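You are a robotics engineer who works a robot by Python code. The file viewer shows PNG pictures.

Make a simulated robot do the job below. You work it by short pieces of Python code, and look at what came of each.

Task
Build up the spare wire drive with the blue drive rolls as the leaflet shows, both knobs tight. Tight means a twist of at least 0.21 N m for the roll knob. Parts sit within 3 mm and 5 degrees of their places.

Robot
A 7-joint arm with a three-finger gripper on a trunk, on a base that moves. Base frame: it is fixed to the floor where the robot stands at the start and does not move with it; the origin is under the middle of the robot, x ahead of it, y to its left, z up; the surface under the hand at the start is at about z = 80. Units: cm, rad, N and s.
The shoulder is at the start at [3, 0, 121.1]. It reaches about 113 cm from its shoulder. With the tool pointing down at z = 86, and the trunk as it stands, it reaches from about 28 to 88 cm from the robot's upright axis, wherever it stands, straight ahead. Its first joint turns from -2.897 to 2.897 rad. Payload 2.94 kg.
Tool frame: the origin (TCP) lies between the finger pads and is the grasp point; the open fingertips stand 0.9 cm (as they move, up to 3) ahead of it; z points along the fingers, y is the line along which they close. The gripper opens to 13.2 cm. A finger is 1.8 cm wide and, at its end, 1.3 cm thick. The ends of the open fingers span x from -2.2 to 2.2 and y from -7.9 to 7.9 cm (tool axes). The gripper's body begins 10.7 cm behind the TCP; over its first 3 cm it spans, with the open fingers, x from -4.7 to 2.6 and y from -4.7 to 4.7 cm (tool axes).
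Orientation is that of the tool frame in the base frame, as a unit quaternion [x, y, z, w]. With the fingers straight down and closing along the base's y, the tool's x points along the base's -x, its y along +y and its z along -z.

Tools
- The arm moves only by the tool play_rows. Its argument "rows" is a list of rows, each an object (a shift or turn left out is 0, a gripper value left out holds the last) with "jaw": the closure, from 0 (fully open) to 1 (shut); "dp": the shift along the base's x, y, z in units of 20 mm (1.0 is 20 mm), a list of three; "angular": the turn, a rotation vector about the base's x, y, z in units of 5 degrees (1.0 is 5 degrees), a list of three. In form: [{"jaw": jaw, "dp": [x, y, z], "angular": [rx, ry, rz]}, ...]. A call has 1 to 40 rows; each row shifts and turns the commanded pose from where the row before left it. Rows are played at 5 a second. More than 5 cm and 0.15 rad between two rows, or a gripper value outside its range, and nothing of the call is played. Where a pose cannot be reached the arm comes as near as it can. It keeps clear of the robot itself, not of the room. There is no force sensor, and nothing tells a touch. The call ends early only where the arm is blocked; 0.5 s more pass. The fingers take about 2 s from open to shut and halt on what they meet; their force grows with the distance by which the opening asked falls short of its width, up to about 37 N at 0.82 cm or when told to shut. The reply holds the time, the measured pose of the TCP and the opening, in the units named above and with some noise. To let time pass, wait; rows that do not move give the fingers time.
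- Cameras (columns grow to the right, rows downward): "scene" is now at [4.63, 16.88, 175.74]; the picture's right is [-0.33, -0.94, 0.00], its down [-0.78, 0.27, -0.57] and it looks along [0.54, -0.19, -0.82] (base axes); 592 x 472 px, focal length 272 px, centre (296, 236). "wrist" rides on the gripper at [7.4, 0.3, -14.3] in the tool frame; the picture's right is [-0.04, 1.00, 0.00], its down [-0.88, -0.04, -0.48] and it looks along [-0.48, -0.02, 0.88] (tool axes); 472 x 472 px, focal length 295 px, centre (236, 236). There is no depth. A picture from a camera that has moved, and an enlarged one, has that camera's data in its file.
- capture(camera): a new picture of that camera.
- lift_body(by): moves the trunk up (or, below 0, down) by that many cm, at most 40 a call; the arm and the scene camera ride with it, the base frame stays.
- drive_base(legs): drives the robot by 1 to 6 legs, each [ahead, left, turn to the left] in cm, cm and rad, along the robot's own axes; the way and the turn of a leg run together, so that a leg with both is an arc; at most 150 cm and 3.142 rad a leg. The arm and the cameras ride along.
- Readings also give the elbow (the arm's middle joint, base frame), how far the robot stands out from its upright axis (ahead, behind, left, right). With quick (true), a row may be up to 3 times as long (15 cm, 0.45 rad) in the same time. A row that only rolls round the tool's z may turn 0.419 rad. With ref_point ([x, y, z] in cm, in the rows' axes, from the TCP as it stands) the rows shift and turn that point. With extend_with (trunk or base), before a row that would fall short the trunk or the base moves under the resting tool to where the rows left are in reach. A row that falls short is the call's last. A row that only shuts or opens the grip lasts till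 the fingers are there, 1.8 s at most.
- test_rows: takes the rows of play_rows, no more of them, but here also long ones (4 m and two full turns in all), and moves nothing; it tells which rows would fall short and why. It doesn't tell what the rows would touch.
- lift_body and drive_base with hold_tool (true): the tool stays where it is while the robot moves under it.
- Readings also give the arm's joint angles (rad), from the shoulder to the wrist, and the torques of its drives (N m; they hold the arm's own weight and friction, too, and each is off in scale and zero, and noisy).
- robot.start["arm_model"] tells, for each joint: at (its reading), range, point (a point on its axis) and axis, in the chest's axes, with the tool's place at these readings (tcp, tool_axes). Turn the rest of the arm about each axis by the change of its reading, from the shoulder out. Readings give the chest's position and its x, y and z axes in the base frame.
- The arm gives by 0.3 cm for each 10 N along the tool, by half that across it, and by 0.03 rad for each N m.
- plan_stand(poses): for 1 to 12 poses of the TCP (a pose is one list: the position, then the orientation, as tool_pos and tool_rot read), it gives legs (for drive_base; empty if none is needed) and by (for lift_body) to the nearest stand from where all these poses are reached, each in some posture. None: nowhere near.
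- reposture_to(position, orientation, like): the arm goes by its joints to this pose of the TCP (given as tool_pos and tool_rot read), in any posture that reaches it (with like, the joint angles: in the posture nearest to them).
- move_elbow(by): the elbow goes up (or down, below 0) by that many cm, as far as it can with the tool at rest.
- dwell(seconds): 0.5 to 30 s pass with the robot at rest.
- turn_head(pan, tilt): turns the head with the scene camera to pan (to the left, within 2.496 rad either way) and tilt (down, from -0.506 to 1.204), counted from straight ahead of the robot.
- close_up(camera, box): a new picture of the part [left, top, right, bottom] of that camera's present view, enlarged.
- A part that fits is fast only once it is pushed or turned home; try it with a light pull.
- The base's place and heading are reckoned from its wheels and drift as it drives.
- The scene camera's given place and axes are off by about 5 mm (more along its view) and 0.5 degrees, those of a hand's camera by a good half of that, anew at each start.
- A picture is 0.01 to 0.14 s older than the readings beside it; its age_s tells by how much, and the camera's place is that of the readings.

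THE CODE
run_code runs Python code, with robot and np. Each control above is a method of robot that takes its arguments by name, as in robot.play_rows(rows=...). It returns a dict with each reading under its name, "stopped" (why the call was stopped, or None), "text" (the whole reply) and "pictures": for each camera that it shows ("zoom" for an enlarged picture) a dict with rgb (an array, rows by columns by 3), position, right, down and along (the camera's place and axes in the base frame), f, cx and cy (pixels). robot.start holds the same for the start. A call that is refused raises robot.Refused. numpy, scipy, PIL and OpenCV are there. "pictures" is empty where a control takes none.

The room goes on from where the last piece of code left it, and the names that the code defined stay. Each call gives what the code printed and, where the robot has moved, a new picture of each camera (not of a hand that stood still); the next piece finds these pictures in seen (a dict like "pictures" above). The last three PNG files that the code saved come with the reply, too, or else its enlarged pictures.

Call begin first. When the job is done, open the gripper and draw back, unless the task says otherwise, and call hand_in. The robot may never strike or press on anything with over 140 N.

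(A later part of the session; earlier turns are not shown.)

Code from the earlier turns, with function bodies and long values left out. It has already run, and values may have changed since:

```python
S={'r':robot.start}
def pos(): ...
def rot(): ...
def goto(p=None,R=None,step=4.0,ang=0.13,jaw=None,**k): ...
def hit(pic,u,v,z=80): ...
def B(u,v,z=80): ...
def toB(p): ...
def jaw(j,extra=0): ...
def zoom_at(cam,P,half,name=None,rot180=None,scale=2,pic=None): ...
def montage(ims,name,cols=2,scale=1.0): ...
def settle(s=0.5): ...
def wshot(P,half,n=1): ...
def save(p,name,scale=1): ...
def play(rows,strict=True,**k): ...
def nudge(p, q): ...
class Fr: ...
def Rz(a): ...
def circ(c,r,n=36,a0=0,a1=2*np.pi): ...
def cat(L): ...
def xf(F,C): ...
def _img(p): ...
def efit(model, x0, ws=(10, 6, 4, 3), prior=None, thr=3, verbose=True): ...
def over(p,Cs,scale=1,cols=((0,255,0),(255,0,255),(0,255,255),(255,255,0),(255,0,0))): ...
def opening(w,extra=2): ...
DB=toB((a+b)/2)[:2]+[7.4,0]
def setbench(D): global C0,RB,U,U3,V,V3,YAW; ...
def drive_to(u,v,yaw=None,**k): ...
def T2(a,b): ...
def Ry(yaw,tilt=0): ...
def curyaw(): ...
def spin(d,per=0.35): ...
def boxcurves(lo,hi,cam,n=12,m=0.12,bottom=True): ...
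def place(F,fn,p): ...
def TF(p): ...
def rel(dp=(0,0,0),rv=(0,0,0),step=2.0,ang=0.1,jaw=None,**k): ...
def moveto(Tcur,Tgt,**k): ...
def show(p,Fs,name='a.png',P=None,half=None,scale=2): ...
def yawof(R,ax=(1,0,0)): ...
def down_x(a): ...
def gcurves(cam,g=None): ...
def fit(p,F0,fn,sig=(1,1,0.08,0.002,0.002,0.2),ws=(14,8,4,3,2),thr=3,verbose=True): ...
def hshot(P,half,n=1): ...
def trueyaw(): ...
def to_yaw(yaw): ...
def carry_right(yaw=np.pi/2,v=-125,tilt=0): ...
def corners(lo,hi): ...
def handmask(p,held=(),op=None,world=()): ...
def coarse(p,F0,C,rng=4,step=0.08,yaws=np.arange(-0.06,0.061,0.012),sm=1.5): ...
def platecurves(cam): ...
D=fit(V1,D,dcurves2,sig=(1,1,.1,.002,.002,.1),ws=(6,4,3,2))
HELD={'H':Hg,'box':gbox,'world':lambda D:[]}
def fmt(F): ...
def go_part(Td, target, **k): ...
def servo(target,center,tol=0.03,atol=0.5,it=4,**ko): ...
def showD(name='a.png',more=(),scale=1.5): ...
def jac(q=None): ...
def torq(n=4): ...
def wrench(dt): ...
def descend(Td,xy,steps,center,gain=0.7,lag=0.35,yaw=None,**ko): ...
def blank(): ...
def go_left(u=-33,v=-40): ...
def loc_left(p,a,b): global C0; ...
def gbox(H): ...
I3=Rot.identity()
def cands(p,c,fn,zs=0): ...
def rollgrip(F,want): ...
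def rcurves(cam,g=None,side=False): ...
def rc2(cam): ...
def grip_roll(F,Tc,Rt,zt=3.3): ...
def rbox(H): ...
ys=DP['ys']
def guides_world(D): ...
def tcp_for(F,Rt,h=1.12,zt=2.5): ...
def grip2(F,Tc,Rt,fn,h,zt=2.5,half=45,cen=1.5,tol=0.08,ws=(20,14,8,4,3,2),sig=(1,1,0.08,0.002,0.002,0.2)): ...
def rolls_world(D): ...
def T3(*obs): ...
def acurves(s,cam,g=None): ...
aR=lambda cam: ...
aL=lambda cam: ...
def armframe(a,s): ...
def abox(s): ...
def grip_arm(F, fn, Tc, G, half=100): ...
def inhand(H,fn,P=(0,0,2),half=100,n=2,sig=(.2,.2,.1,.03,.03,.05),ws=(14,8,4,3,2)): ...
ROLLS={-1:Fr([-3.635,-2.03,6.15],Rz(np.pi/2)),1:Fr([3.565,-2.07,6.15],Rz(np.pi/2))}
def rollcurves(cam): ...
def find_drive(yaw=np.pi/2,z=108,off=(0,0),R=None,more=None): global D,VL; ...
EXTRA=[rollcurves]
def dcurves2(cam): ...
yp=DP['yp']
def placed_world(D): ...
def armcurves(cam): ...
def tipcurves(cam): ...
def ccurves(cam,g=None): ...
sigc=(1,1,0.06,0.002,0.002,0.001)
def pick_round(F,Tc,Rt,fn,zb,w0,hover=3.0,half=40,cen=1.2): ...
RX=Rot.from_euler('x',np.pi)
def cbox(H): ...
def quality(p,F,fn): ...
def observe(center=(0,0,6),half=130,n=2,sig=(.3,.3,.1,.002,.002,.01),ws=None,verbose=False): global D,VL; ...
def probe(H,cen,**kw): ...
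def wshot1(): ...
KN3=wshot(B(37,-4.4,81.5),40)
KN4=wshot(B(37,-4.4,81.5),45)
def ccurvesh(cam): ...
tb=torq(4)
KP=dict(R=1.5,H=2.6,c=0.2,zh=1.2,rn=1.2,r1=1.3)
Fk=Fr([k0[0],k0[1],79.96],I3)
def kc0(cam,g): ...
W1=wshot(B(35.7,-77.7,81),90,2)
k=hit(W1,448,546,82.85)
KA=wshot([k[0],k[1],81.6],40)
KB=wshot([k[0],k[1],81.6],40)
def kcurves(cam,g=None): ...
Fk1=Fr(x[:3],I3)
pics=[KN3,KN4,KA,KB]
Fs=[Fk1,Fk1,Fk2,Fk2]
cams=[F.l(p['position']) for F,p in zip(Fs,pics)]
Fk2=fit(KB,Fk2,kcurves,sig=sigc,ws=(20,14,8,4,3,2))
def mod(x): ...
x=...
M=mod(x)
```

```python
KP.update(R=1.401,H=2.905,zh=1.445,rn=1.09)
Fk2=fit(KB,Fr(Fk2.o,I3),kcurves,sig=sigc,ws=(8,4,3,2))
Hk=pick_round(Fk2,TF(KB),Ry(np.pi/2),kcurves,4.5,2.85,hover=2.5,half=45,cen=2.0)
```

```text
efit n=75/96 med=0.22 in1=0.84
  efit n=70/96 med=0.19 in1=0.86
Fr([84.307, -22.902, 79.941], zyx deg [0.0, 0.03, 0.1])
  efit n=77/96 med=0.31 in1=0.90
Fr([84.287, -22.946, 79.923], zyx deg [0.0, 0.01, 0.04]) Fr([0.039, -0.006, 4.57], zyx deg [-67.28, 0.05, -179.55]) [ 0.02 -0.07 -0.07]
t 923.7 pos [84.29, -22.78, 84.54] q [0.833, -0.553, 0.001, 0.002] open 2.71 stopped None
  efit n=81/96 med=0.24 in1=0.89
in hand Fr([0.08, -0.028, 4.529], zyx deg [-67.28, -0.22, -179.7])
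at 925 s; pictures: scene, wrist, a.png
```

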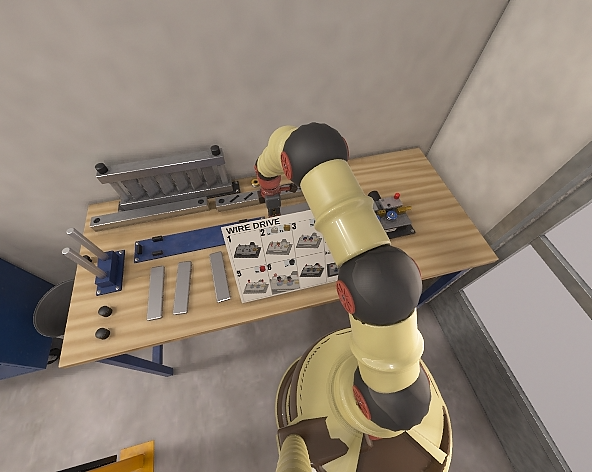

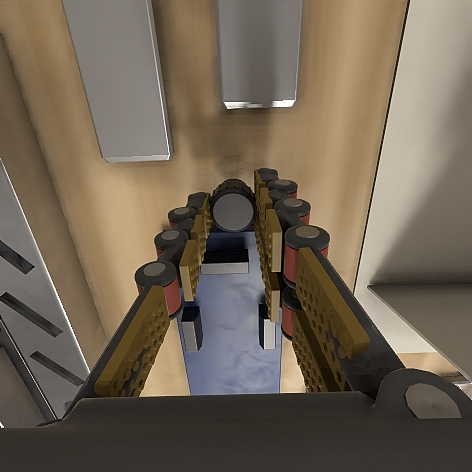

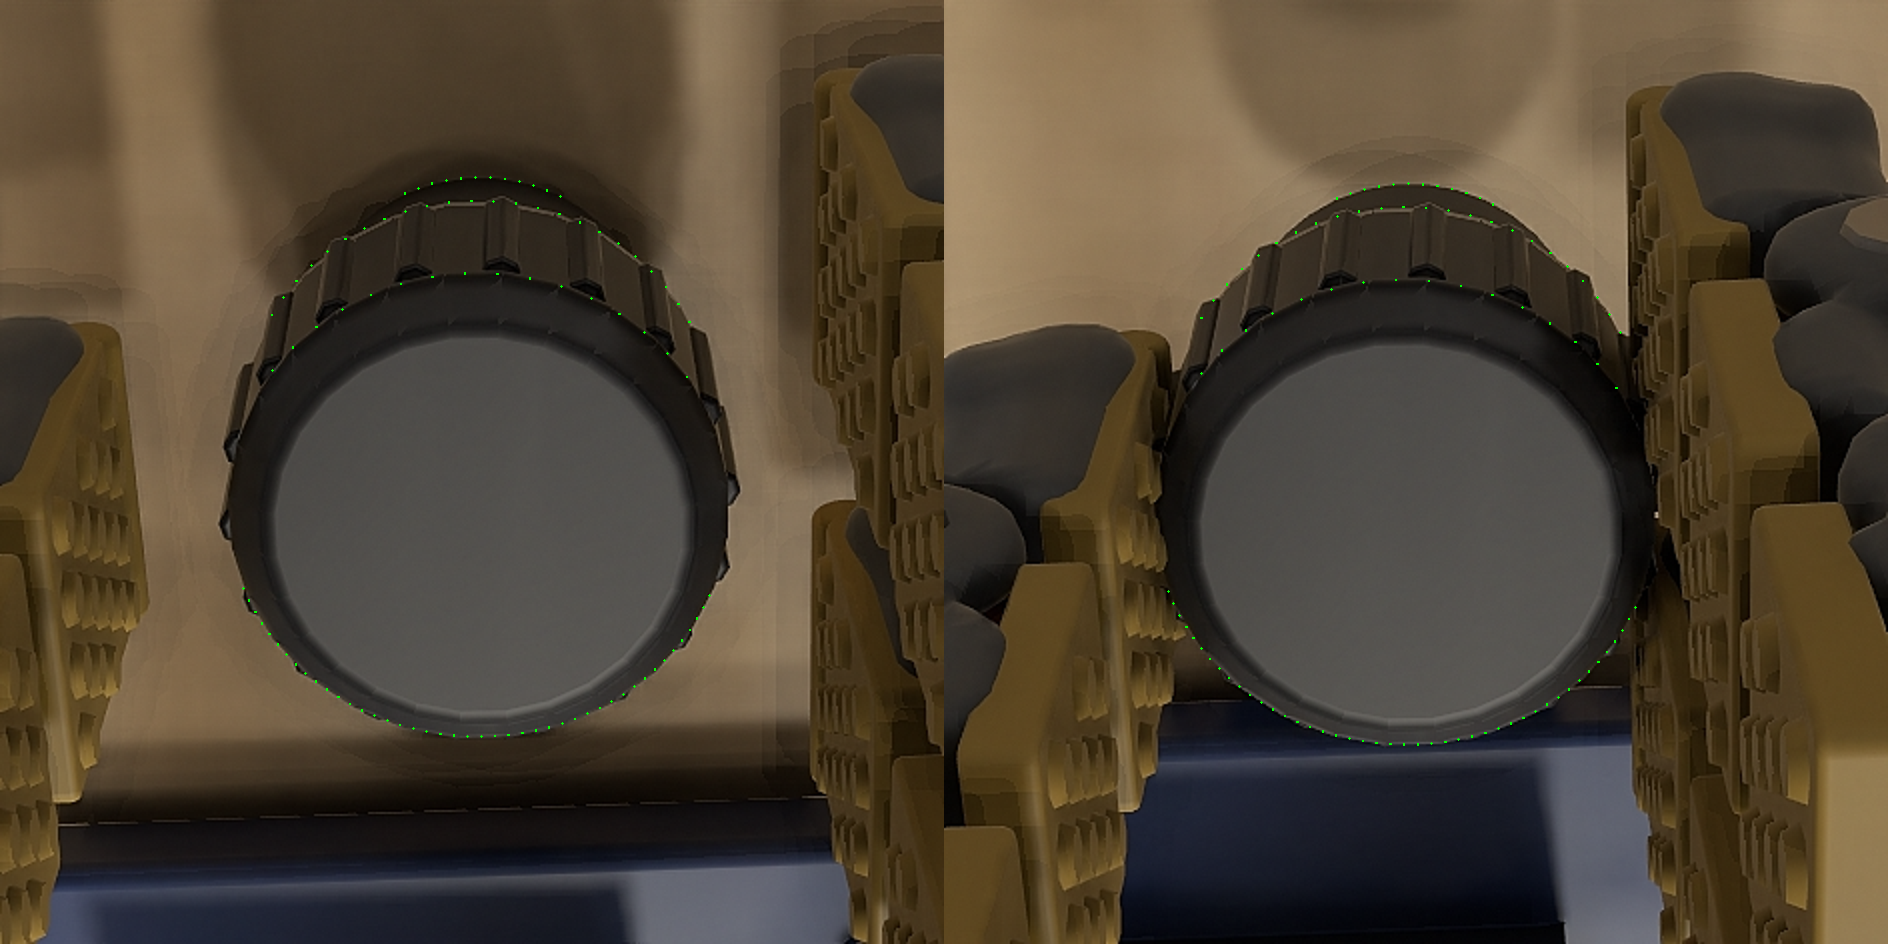

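```python
rel([0,0,6],step=1.5); p_=pos(); goto([p_[0],p_[1],119],Ry(np.pi/2),step=4)
def kbox(H): return H.w(np.vstack([circ([0,0,0],1.2,16)[0],circ([0,0,1.4],1.55,16)[0],circ([0,0,2.95],1.55,16)[0]]))
Hk=Fr([0.07,-0.025,4.55],RX); HELD.update(H=Hk,box=kbox)
carry_right(np.pi/2)
Td=find_drive(np.pi/2,z=110,off=(0,5))
over(VL,[place(D,dcurves2,VL),place(D,platecurves,VL)]).save('b.png')
p2=hshot(Hk.w([0,0,2]),45); H2=fit(p2,Hk,kcurves,sig=(.15,.15,.05,.005,.005,.001),ws=(14,8,4,3,2)); print(H2)
show(p2,[(H2,kcurves)],'a.png',scale=1.5)
print(ROLLS)
```

```text
[-0.094, -0.227, 0.469, 1.848, -0.002, 1.047, -1.47]
base [39.13, -94.76, 0.408] [ -32.85 -124.84    0.  ] None []
  coarse [0.59 0.16 0.64 0.01]
  efit n=333/584 med=0.28 in1=0.89
Fr([92.652, -65.295, 79.931], zyx deg [-67.12, -0.13, 0.03])
  efit n=75/96 med=0.20 in1=0.85
Fr([0.07, -0.024, 4.56], zyx deg [0.0, -0.3, 179.82])
{-1: Fr([-3.65, -2.013, 6.155], zyx deg [89.86, 0.0, 0.0]), 1: Fr([3.555, -2.071, 6.157], zyx deg [89.92, 0.0, 0.0])}
at 937 s; pictures: scene, wrist, b.png, a.png
```

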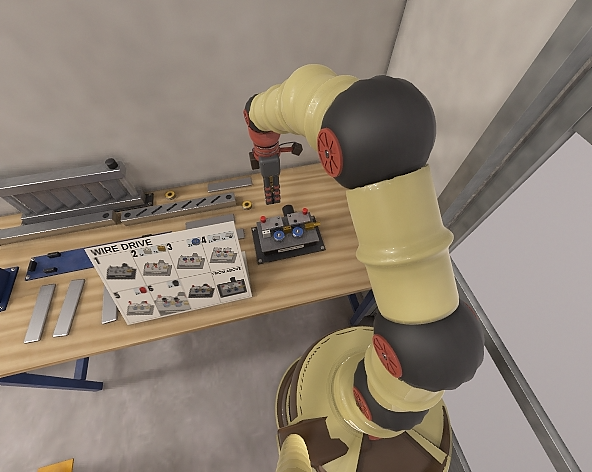

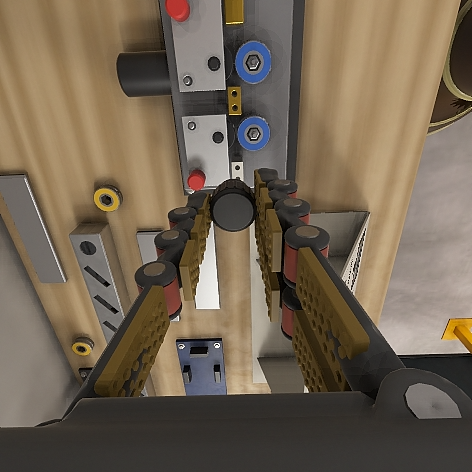

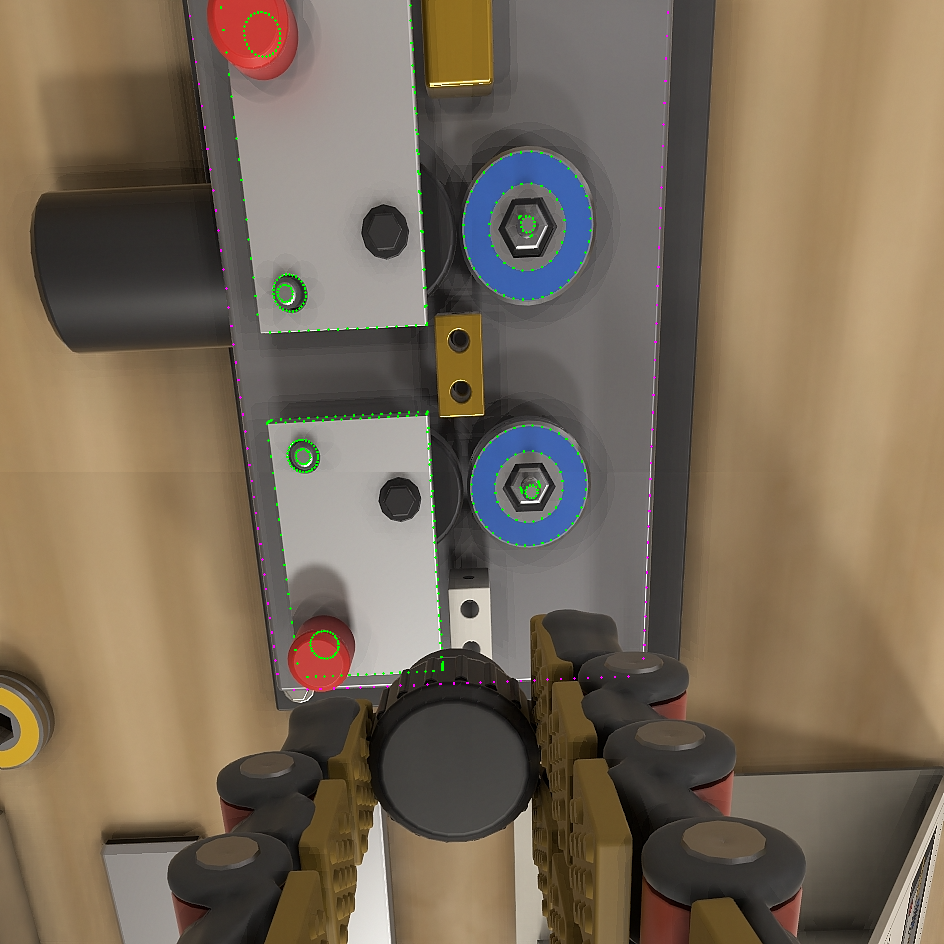

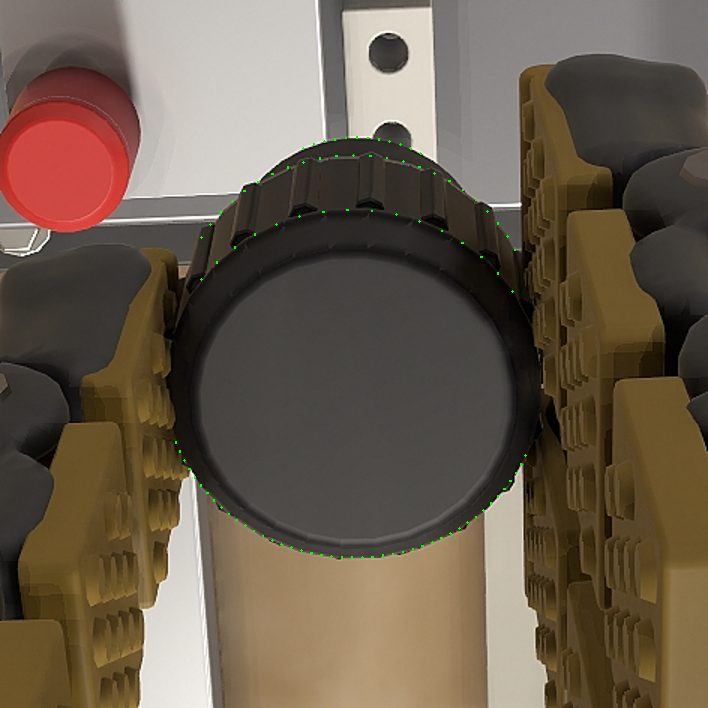

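```python
Hk=Fr([0.07,-0.024,4.555],RX); HELD['H']=Hk
CAPS=[Fr([s*8.2,yp,8.85],I3) for s in(-1,1)]
def capcurves(cam): return cat([xf(F,ccurves(F.l(cam))) for F in CAPS])
def armcurves2(cam):
    P,T=armcurves(cam); k=np.ones(len(P),bool)
    for s in(-1,1): k&=np.hypot(P[:,0]-8.2*s,P[:,1]-yp)>1.6
    return P[k],T[k]
EXTRA[:]=[rollcurves,armcurves2,tipcurves,capcurves]
def turn(d,dz=0,dxy=(0,0),per=0.14,jawv=None):
    # d>0: counter-clockwise seen from above, about the knob's axis
    n=max(1,int(np.ceil(abs(d)/per))); ax=D.R.apply([0,0,1]); ax=np.array([0,0,1.])
    dp=(D.R.apply([dxy[0],dxy[1],0])+[0,0,dz])/n/2
    rows=[{'dp':list(map(float,dp)),'angular':list(map(float,ax*d/n/np.radians(5)))} for _ in range(n)]
    rp=rot().apply(HELD['H'].o) if HELD['H'] is not None else rot().apply([0,0,4.5])
    return play(rows,ref_point=list(map(float,rp)))
def kcen(Td,sx):
    c=Td.R.apply([1,0,0]); return (sx+2.5*c[0],ys+2.5*c[1],8)
sx=-3.6
kk=dict(half=170,n=3)
go_part(Td,Fr([sx,ys,13],I3),step=2.5); settle()
Td=observe(kcen(Td,sx),verbose=True,**kk); print(fmt(Td*Hk))
go_part(Td,Fr([sx,ys,10.0],I3),step=1.0)
Td=servo(Fr([sx,ys,10.0],I3),kcen(Td,sx),tol=0.05,atol=0.6,it=2,verbose=True,**kk)
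ims=[]
def rep(tag=''):
    global Td
    T0=D.inv()*Fr(pos(),rot()); Td=observe(kcen(T0,sx),**kk); t=torq(3)
    print(tag,'yaw %.0f'%np.degrees(trueyaw()),fmt(Td*HELD['H']),'t7 %.3f'%t[6],'j7 %.2f'%S['r']['joint angles'][6],'F',np.round(D.R.inv().apply(wrench(t-tb)[:3]),1),S['r']['opening']); return t
tb=torq(4)
turn(np.radians(65)); settle(); rep()
ims.append(over(VL,[place(D,dcurves2,VL)]))
for i in range(5):
    turn(-np.radians(60)); settle(); rep()
    if i in(1,2,4): ims.append(over(VL,[place(D,dcurves2,VL)]))
montage(ims,'a.png',2,0.65)
```

```text
quality (295, 339)
xyz [-3.502, -2.12, 12.931] ypr [0.0, -0.09, -0.15]
  quality (248, 276)
 part xyz [-3.583, -2.125, 10.204] ypr [-0.02, -0.08, -0.13]
  quality (249, 275)
 part xyz [-3.635, -2.146, 10.023] ypr [-0.05, 0.3, -0.01]
  quality (247, 272)
 part xyz [-3.584, -1.95, 10.087] ypr [-0.0, -0.09, 0.04]
 yaw 155 xyz [-3.498, -1.939, 10.097] ypr [64.98, -0.07, 0.32] t7 0.087 j7 -2.54 F [-0.1  0.1  0. ] 2.71
 yaw 95 xyz [-3.628, -1.925, 10.052] ypr [5.05, -0.25, -0.22] t7 0.080 j7 -1.48 F [-0.  -0.2  0.2] 2.71
 yaw 35 xyz [-3.604, -1.907, 9.972] ypr [-55.02, -0.52, 0.21] t7 0.077 j7 -0.42 F [-0.1 -0.1  0.2] 2.71
 yaw -25 xyz [-3.582, -1.862, 9.96] ypr [-114.79, -0.27, 0.55] t7 0.073 j7 0.62 F [-0.1 -0.1  0.3] 2.71
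 yaw -85 xyz [-3.453, -1.888, 10.059] ypr [-174.82, 0.02, 0.4] t7 0.057 j7 1.65 F [-0.1 -0.4  0.4] 2.71
 yaw -145 xyz [-3.49, -1.833, 9.984] ypr [124.97, 0.2, 0.22] t7 0.083 j7 2.71 F [ 0.1 -0.4  0.3] 2.71
at 965 s; pictures: scene, wrist, a.png
```

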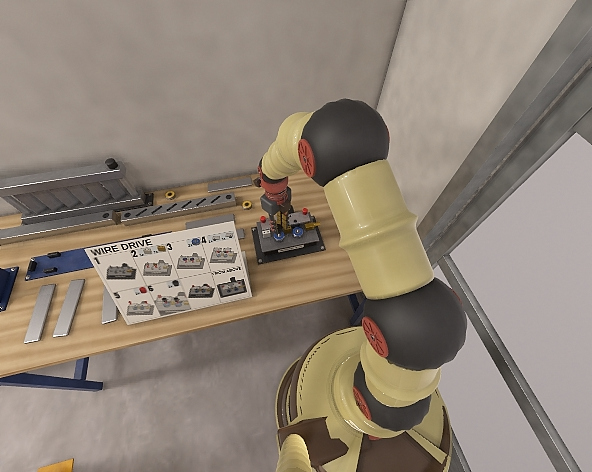

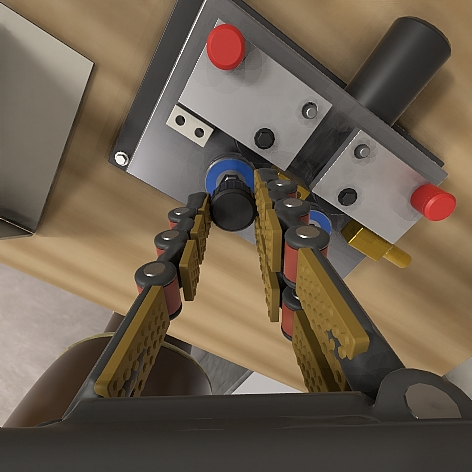

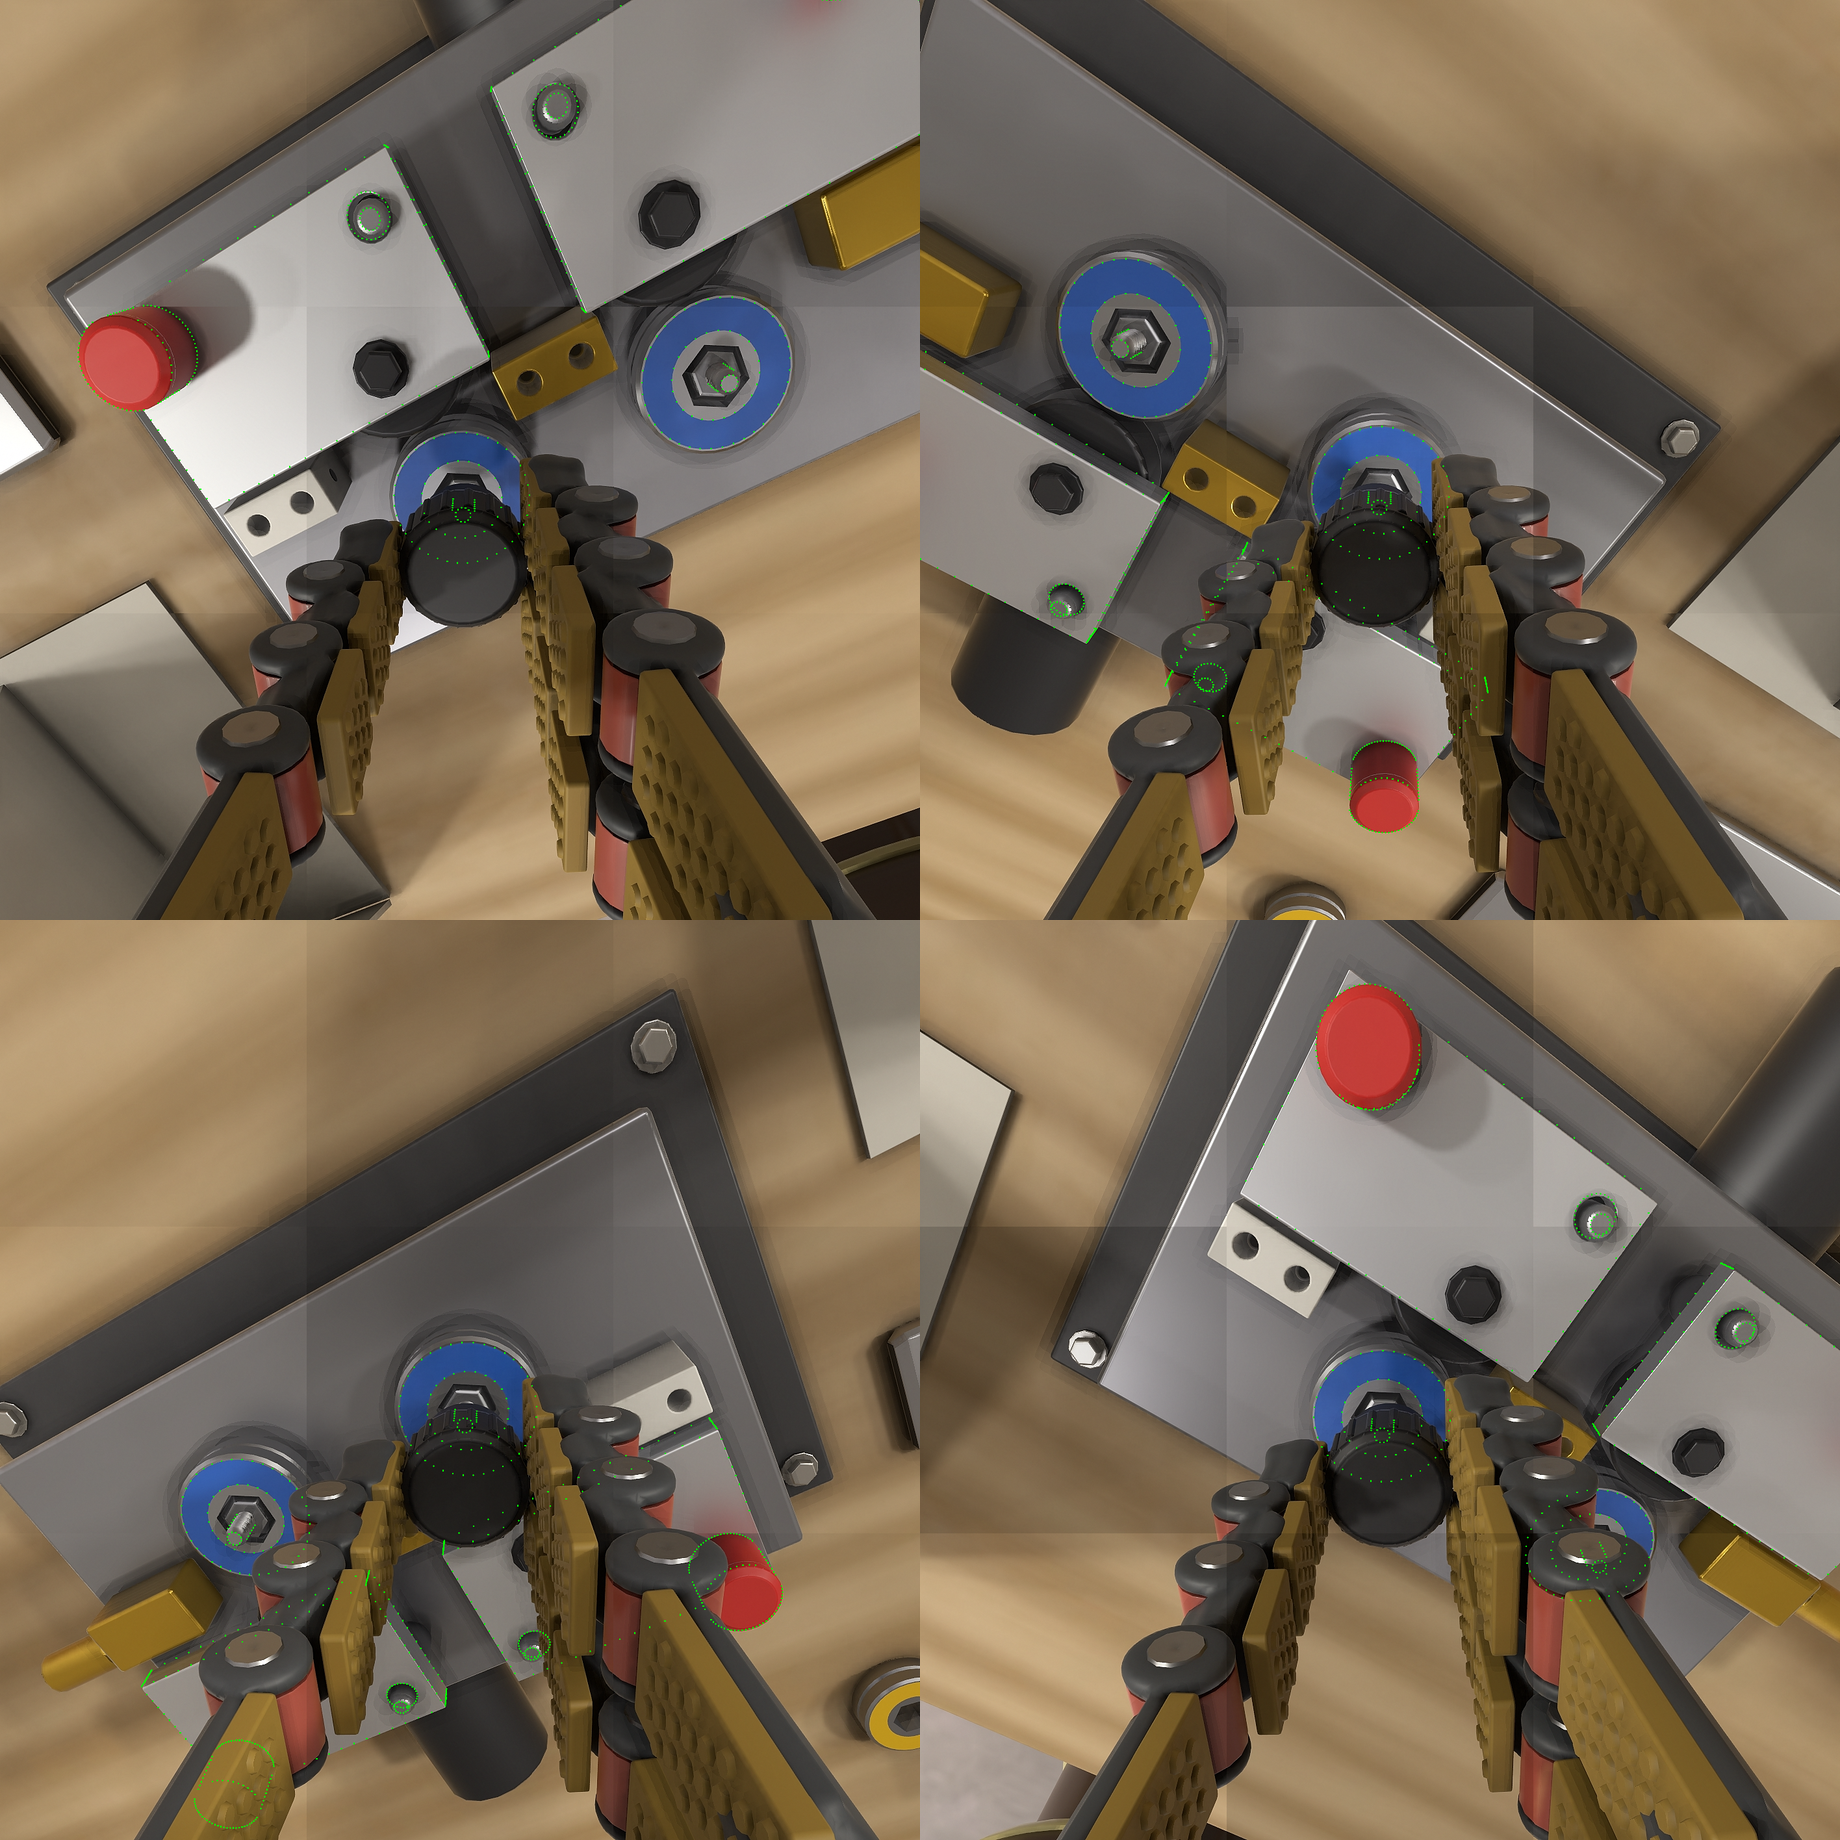

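```python
T70=0.076
turn(np.radians(305)); settle()
Rk=Rz(np.radians(70))
Td=D.inv()*Fr(pos(),rot()); cen=kcen(Td,sx)
Td=servo(Fr([sx,ys,9.3],Rk),cen,tol=0.04,atol=0.5,it=5,**kk)
tb=torq(4)
Td=descend(Td,(sx,ys),[0.2]*8,cen,lag=0.22,**kk)
p2=hshot(Hk.w([0,0,1.5]),50); show(p2,[(Hk,kcurves)])
```

```text
part xyz [-3.403, -1.975, 9.985] ypr [69.74, 0.39, 0.35]
 part xyz [-3.636, -2.031, 9.301] ypr [70.24, -0.23, -0.26]
 cmd z 9.10 xyz [-3.561, -2.071, 9.13] ypr [70.24, -0.19, -0.2] F [-0.2  0.1  0. ]
 cmd z 8.90 xyz [-3.582, -2.003, 8.949] ypr [70.24, -0.17, -0.2] F [-0.1 -0.5  0.1]
 cmd z 8.70 xyz [-3.629, -2.041, 8.771] ypr [70.23, -0.22, -0.22] F [ 0.1 -0.7  0.2]
 cmd z 8.50 xyz [-3.649, -2.06, 8.599] ypr [70.24, -0.22, -0.22] F [-0.1 -0.3  0.2]
 cmd z 8.30 xyz [-3.549, -2.001, 8.414] ypr [70.23, -0.27, -0.24] F [ 0.1 -0.8  0.4]
 cmd z 8.10 xyz [-3.588, -2.044, 8.118] ypr [70.22, -0.21, -0.19] F [0.3 0.2 1.4]
 cmd z 7.90 xyz [-3.587, -2.044, 8.118] ypr [70.21, -0.25, -0.19] F [-1.4  0.5 -3.4]
 cmd z 7.70 xyz [-3.587, -2.043, 8.116] ypr [70.23, -0.24, -0.18] F [-1.4  1.7 -7.6]
 lagging
at 990 s; pictures: scene, wrist, a.png
```

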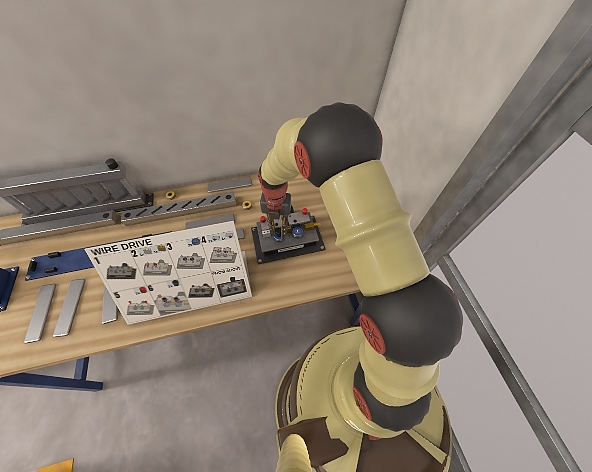

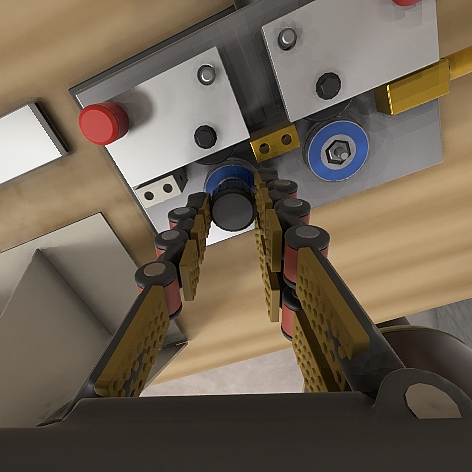

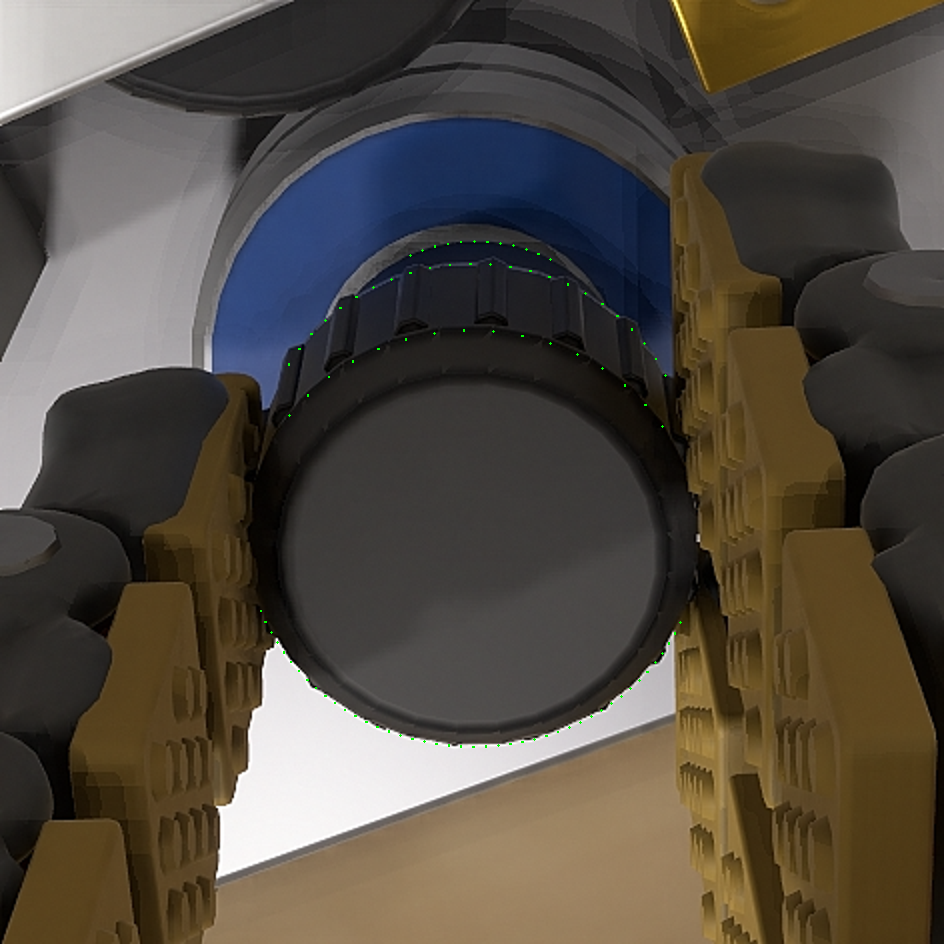

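```python
rel([0,0,0.12]); settle(); t=rep()
for i in range(7):
    turn(-np.radians(30)); settle(); t=rep()
    F=wrench(t-tb)[:3]
    if abs(t[6]-T70)>0.15 or np.hypot(*F[:2])>9: break
p2=hshot(Hk.w([0,0,1.5]),50); show(p2,[(Hk,kcurves)])
```

```text
yaw 160 xyz [-3.587, -2.041, 8.112] ypr [70.24, -0.31, -0.23] t7 0.097 j7 -2.61 F [-1.2  2.  -5.4] 2.71
 yaw 130 xyz [-3.59, -2.046, 8.091] ypr [40.15, -0.39, -0.27] t7 0.113 j7 -2.08 F [-0.9  1.2 -5.3] 2.71
 yaw 100 xyz [-3.595, -2.039, 8.078] ypr [10.12, -0.65, -0.14] t7 0.137 j7 -1.55 F [-4.5  1.  -5.8] 2.71
 yaw 70 xyz [-3.593, -2.042, 8.076] ypr [-19.97, -0.85, -0.22] t7 0.113 j7 -1.02 F [-1.   1.4 -5.6] 2.71
 yaw 40 xyz [-3.599, -2.053, 8.066] ypr [-49.82, -0.92, -0.02] t7 0.123 j7 -0.51 F [-1.6  1.2 -3.5] 2.71
 yaw 10 xyz [-3.603, -2.041, 8.053] ypr [-79.52, -0.91, 0.08] t7 0.053 j7 0.00 F [-1.3  0.3 -3.5] 2.71
 yaw -20 xyz [-3.615, -2.031, 8.063] ypr [-109.69, -0.71, 0.13] t7 0.150 j7 0.51 F [-2.3  1.1 -3.6] 2.71
 yaw -50 xyz [-3.604, -2.018, 8.026] ypr [-139.54, -0.53, 0.18] t7 0.097 j7 1.03 F [-1.7  3.3 -4.6] 2.71
at 1010 s; pictures: scene, wrist, a.png
```

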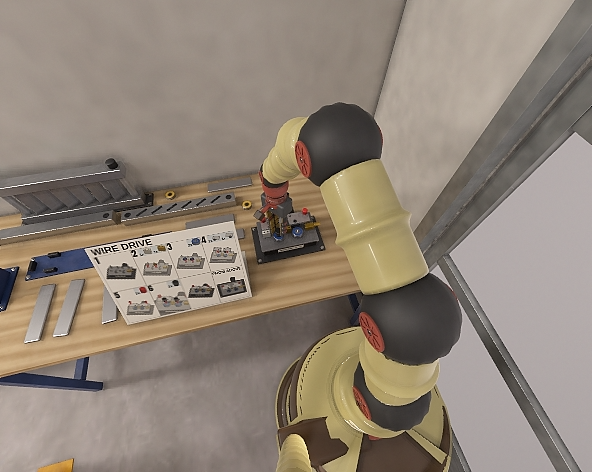

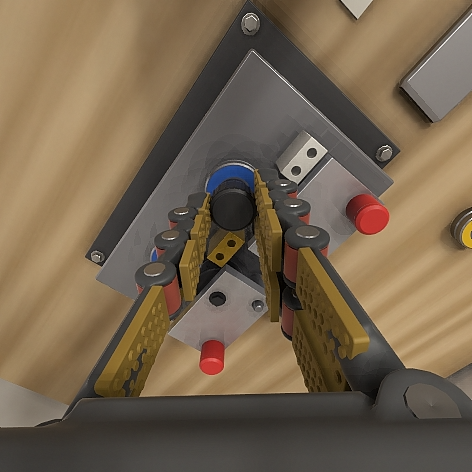

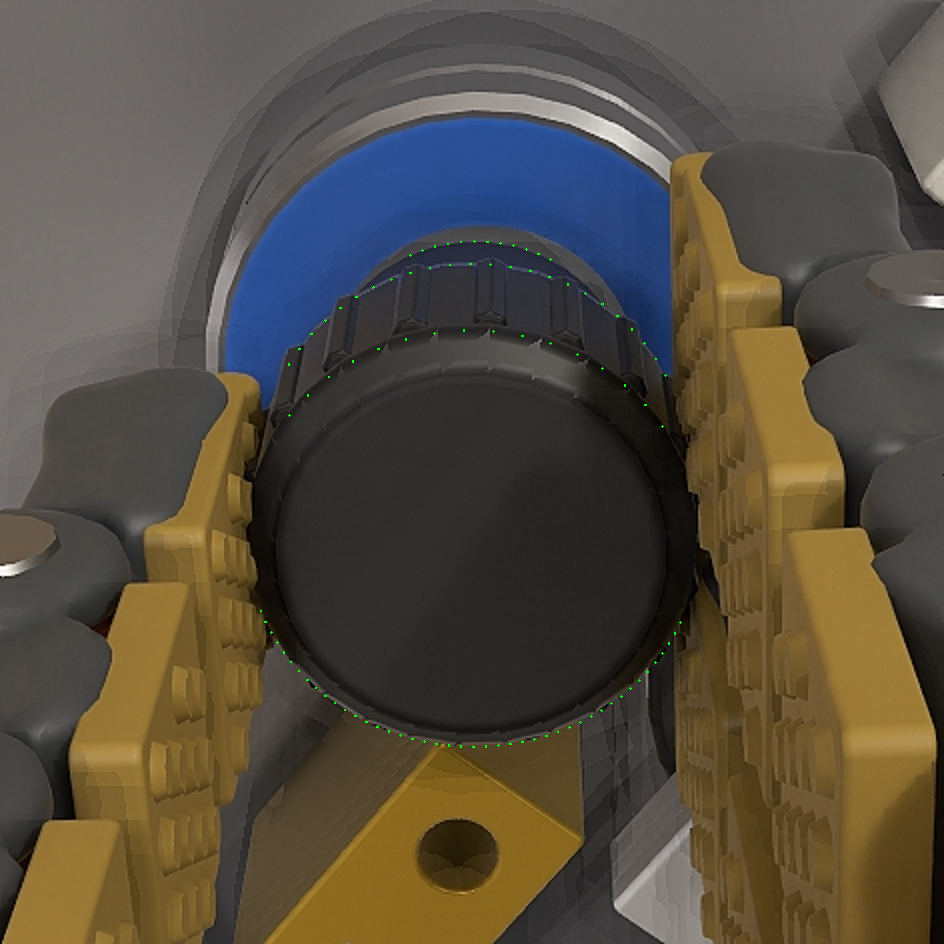

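```python
for i in range(3):
    turn(-np.radians(32)); settle(); t=rep()
    F=wrench(t-tb)[:3]
    if abs(t[6]-T70)>0.15 or np.hypot(*F[:2])>9: break
rel([0,0,0.2]); settle(); t=rep('unload')
rel([0,0,0.15]); settle(); t=rep('pull')
p2=hshot(Hk.w([0,0,1.5]),50); show(p2,[(Hk,kcurves)],scale=1)
```

```text
yaw -82 xyz [-3.609, -2.031, 8.05] ypr [-171.87, -0.56, 0.08] t7 0.123 j7 1.58 F [-0.9  3.7 -3.9] 2.71
 yaw -114 xyz [-3.602, -2.028, 8.046] ypr [156.28, -0.66, 0.06] t7 0.127 j7 2.15 F [-2.   1.2 -3.4] 2.71
 yaw -146 xyz [-3.589, -2.029, 8.028] ypr [124.27, -0.51, 0.06] t7 0.113 j7 2.72 F [-1.1  1.6 -3.8] 2.71
unload yaw -146 xyz [-3.589, -2.029, 8.031] ypr [124.25, -0.5, -0.0] t7 0.117 j7 2.72 F [-1.  -1.3  1. ] 2.71
pull yaw -146 xyz [-3.582, -2.027, 8.032] ypr [124.24, -0.46, 0.0] t7 0.070 j7 2.71 F [4.1 1.3 5.4] 2.71
at 1021 s; pictures: scene, wrist, a.png
```

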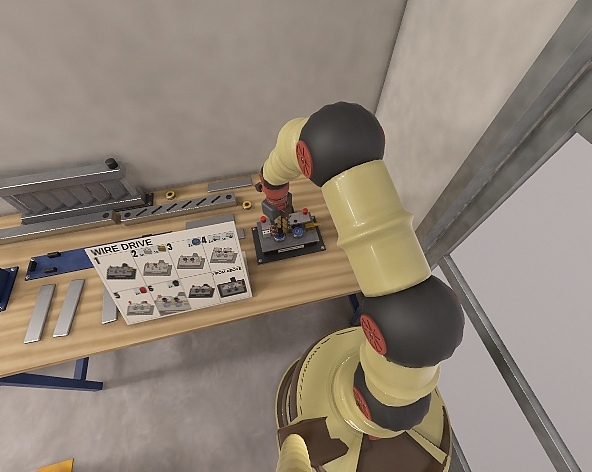

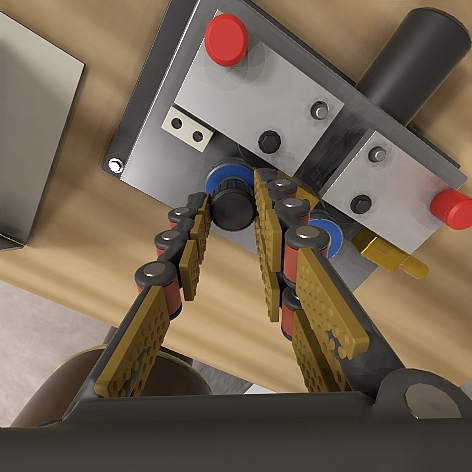

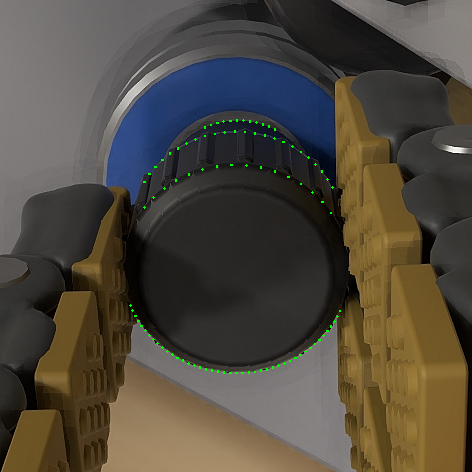

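```python
def regrip(zk,grip=2.42,yaw=160,zt=4.65):
    global Td,Hk,tb
    F=wrench(torq(2)-tb)[:3]; rel([0,0,float(np.clip(-F[2]/22,-.4,.4))])
    opening(3.9,2); rel([0,0,0.15])
    Hk=Fr([0.03,-0.02,zt],RX); HELD['H']=Hk
    turn(np.radians(yaw)-trueyaw()); settle()
    T0=D.inv()*Fr(pos(),rot())
    Td=servo(Fr([sx,ys,zk],Rz(np.radians(yaw-90))),kcen(T0,sx),tol=0.05,atol=0.5,it=4,**kk)
    tb=torq(4)
    opening(3.2,1); opening(grip,3) if grip>0 else jaw(1.0,3)
    return rep('gripped')
def stroke(total,step=25,lim=0.11,every=4):
    done=0; i=0
    while done<total-1:
        s=min(step,total-done); turn(-np.radians(s),dz=-0.1*s/360); done+=s; i+=1
        t=torq(2); F=wrench(t-tb)[:3]
        if t[6]-T70>lim: t=(t+torq(3)*1.5)/2.5
        print('  %3d t7 %.3f'%(done,t[6]-T70),np.round(D.R.inv().apply(F),1))
        if abs(t[6]-T70)>lim: rep('torque'); return done,True
        if np.hypot(*F[:2])>5:
            rel([-F[0]/70,-F[1]/70,0])
    rep('end'); return done,False
regrip(8.03)
print(stroke(305))
p2=hshot(Hk.w([0,0,1.5]),50); show(p2,[(Hk,kcurves)],scale=1)
```

```text
part xyz [-3.507, -2.126, 8.051] ypr [69.97, -0.4, -0.28]
 part xyz [-3.64, -2.057, 8.083] ypr [69.97, 0.2, 0.07]
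gripped yaw 160 xyz [-3.594, -2.013, 8.016] ypr [70.01, 0.21, -0.14] t7 0.113 j7 -2.62 F [-1.6 -1.   1. ] 2.73
   25 t7 -0.036 [-1.4 -0.7  0.8]
   50 t7 -0.011 [-1.4 -0.6  0.6]
   75 t7 0.019 [-2.5 -1.1  0.7]
  100 t7 0.059 [-3.8  4.1 -0.5]
  125 t7 -0.051 [-1.2  3.5  0.4]
  150 t7 0.044 [-0.1  4.1  0.2]
  175 t7 0.009 [-0.5 -0.3  1.4]
  200 t7 -0.011 [-0.2  3.7  0.4]
  225 t7 0.034 [2.2 2.7 0.5]
  250 t7 -0.001 [3.  2.1 3. ]
  275 t7 0.074 [2.9 3.1 0.8]
  300 t7 0.009 [3.6 2.5 3. ]
  305 t7 0.019 [3.6 3.7 0.8]
end yaw -145 xyz [-3.59, -2.063, 7.952] ypr [124.94, 0.09, 0.34] t7 0.093 j7 2.70 F [-1.5 -0.8  6.7] 2.73
(305, False)
at 1064 s; pictures: scene, wrist, a.png
```

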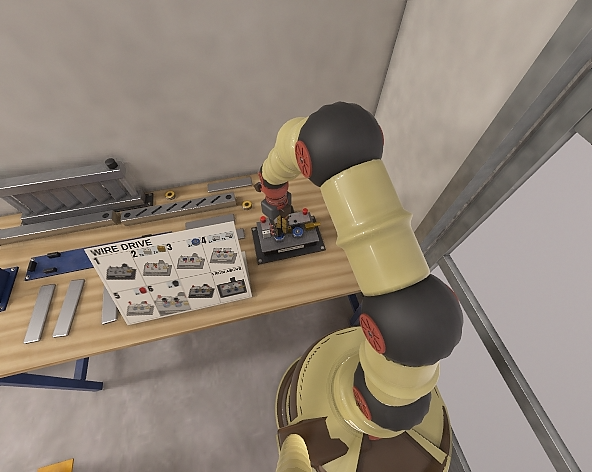

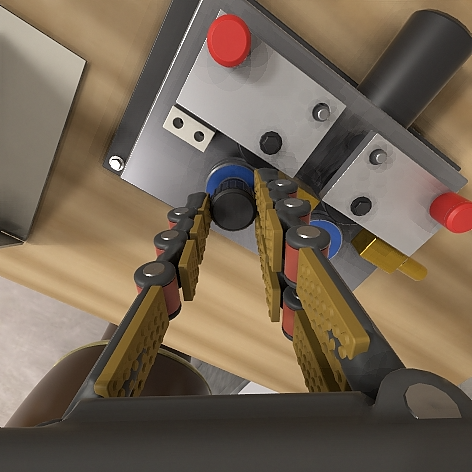

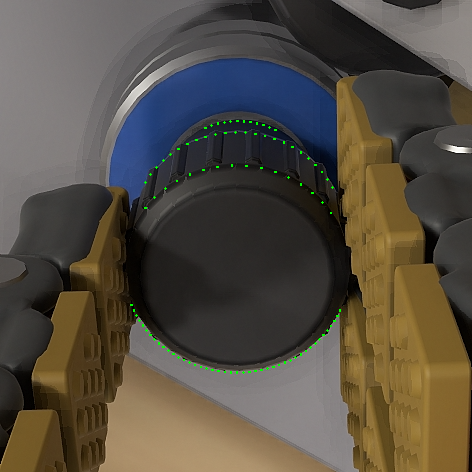

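```python
regrip(7.945)
d,hitq=stroke(305); print(d,hitq)
if not hitq:
    regrip(7.86,zt=4.7)
    d,hitq=stroke(305,step=20); print(d,hitq)
p2=hshot(Hk.w([0,0,1.5]),50); show(p2,[(Hk,kcurves)],scale=1.5)
```

```text
part xyz [-3.559, -2.077, 7.871] ypr [69.93, 0.16, 0.21]
 part xyz [-3.598, -2.072, 7.93] ypr [69.93, -0.22, -0.17]
gripped yaw 160 xyz [-3.576, -2.034, 7.882] ypr [69.89, -0.09, -0.51] t7 0.090 j7 -2.60 F [-1.4 -0.5  1. ] 2.72
   25 t7 -0.046 [-1.4 -0.6  3.7]
   50 t7 0.064 [-2.2 -4.2  7. ]
   75 t7 0.049 [-2.1 -4.2  7. ]
  100 t7 0.024 [-2.5 -1.4  4. ]
  125 t7 -0.006 [-3.  -3.5  4.7]
  150 t7 0.059 [-5.2 -0.7  5.9]
  175 t7 0.074 [0.1 4.5 5.8]
  200 t7 0.029 [-0.5  4.4  3.4]
  225 t7 0.019 [3.8 2.6 6.2]
  250 t7 0.059 [3.  3.5 5.8]
  275 t7 0.044 [3.6 3.9 3.9]
  300 t7 0.039 [2.8 1.5 4.5]
  305 t7 0.069 [2.7 1.  4.7]
end yaw -145 xyz [-3.596, -2.019, 7.914] ypr [124.85, -0.13, 0.01] t7 0.130 j7 2.71 F [2.8 1.1 4.6] 2.72
305 False
 part xyz [-3.48, -2.062, 7.847] ypr [69.89, -0.06, -0.26]
 part xyz [-3.631, -2.05, 7.878] ypr [69.89, 0.06, 0.2]
gripped yaw 160 xyz [-3.59, -1.997, 7.822] ypr [69.89, -0.37, -0.04] t7 0.097 j7 -2.61 F [-1.  -0.2  1. ] 2.71
   20 t7 0.029 [-1.9 -4.   1.8]
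   40 t7 0.034 [-2.2 -4.   1.7]
   60 t7 0.019 [-4.7  0.1 -2. ]
   80 t7 0.034 [-5.7 -2.3 -1.3]
  100 t7 -0.036 [-0.6 -1.7  0.8]
  120 t7 -0.051 [-0.   4.1  0.3]
  140 t7 0.044 [-0.1  3.2  0.2]
  160 t7 0.049 [0.3 3.1 0.5]
  180 t7 0.049 [-0.2  1.9  2.7]
  200 t7 0.014 [ 1.2  5.6 -0.2]
  220 t7 0.039 [-0.   3.4  0.4]
  240 t7 0.009 [0.4 4.  0.5]
  260 t7 0.019 [-0.1  4.3  0.5]
  280 t7 0.064 [3.2 2.9 1.2]
  300 t7 -0.006 [3.2 3.5 1.2]
  305 t7 0.004 [3.1 4.3 1.2]
end yaw -145 xyz [-3.6, -2.056, 7.751] ypr [124.87, -0.11, 0.52] t7 0.107 j7 2.69 F [3.1 3.7 1.1] 2.71
305 False
at 1151 s; pictures: scene, wrist, a.png
```

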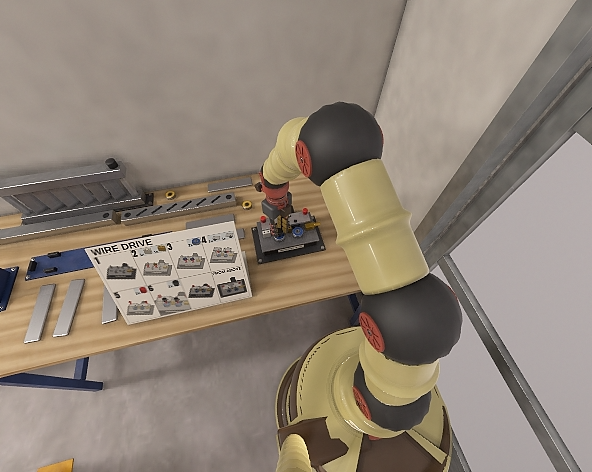

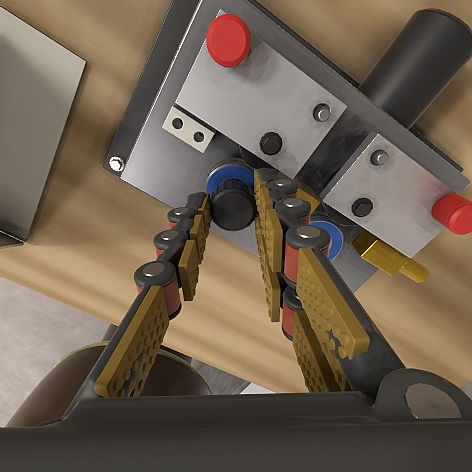

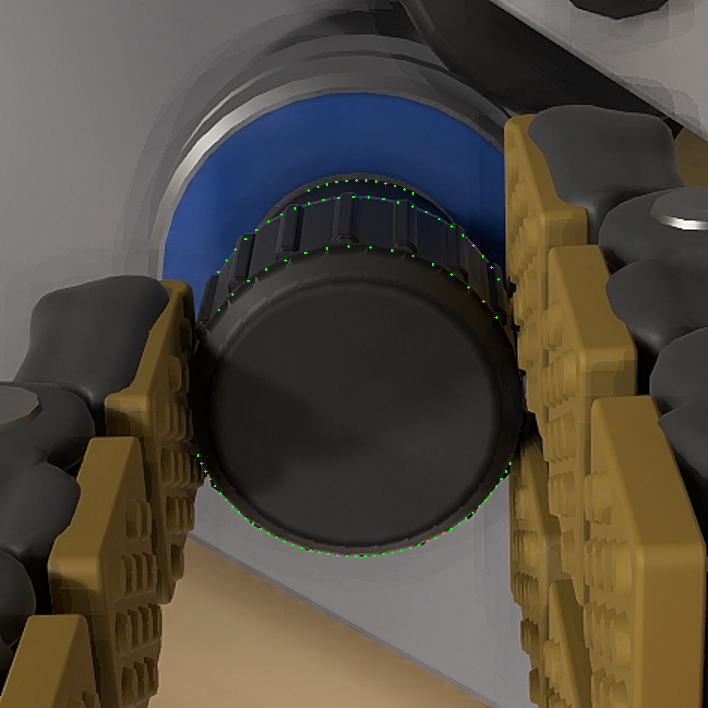

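```python
regrip(7.78,zt=4.72)
d,hitq=stroke(300,step=12,lim=0.10); print(d,hitq)
p2=hshot(Hk.w([0,0,1.5]),50); show(p2,[(Hk,kcurves)],scale=1.5)
```

```text
part xyz [-3.516, -2.039, 7.842] ypr [70.31, -0.02, 0.06]
 part xyz [-3.608, -2.084, 7.841] ypr [70.32, -0.02, 0.01]
gripped yaw 160 xyz [-3.611, -2.14, 7.789] ypr [69.8, -0.01, -0.24] t7 0.083 j7 -2.61 F [-1.2 -1.   1. ] 2.75
   12 t7 -0.001 [-0.2 -0.4  0.9]
   24 t7 -0.056 [0.4 3.8 0.2]
   36 t7 -0.006 [3.4 0.6 1.3]
   48 t7 0.054 [ 3.3 -0.8  1.5]
   60 t7 -0.001 [ 3.5 -1.   1.4]
   72 t7 0.034 [ 2.4 -4.6  4.3]
   84 t7 -0.016 [-1.2 -0.1  0.8]
   96 t7 0.024 [-1.3 -2.5  3.7]
  108 t7 0.029 [-1.7 -0.9  4. ]
  120 t7 0.029 [-1.1 -0.8  1.1]
  132 t7 -0.016 [-1.8 -0.5  0.8]
  144 t7 -0.016 [-2.6 -5.   4. ]
  156 t7 -0.011 [-2.2 -1.9  3.3]
  168 t7 0.024 [-4.8 -1.3  2.7]
  180 t7 0.059 [-4.6 -1.2  2.9]
  192 t7 0.082 [-5.1  2.3  2. ]
  204 t7 0.086 [-5.   0.2  0.3]
  216 t7 0.074 [-1.4  1.3  3.5]
  228 t7 0.120 [-0.2  3.8  0.8]
torque yaw -68 xyz [-3.453, -1.986, 7.805] ypr [-157.87, -0.21, 0.56] t7 0.140 j7 1.36 F [-0.3  4.1  0.5] 2.75
228 True
at 1199 s; pictures: scene, wrist, a.png
```

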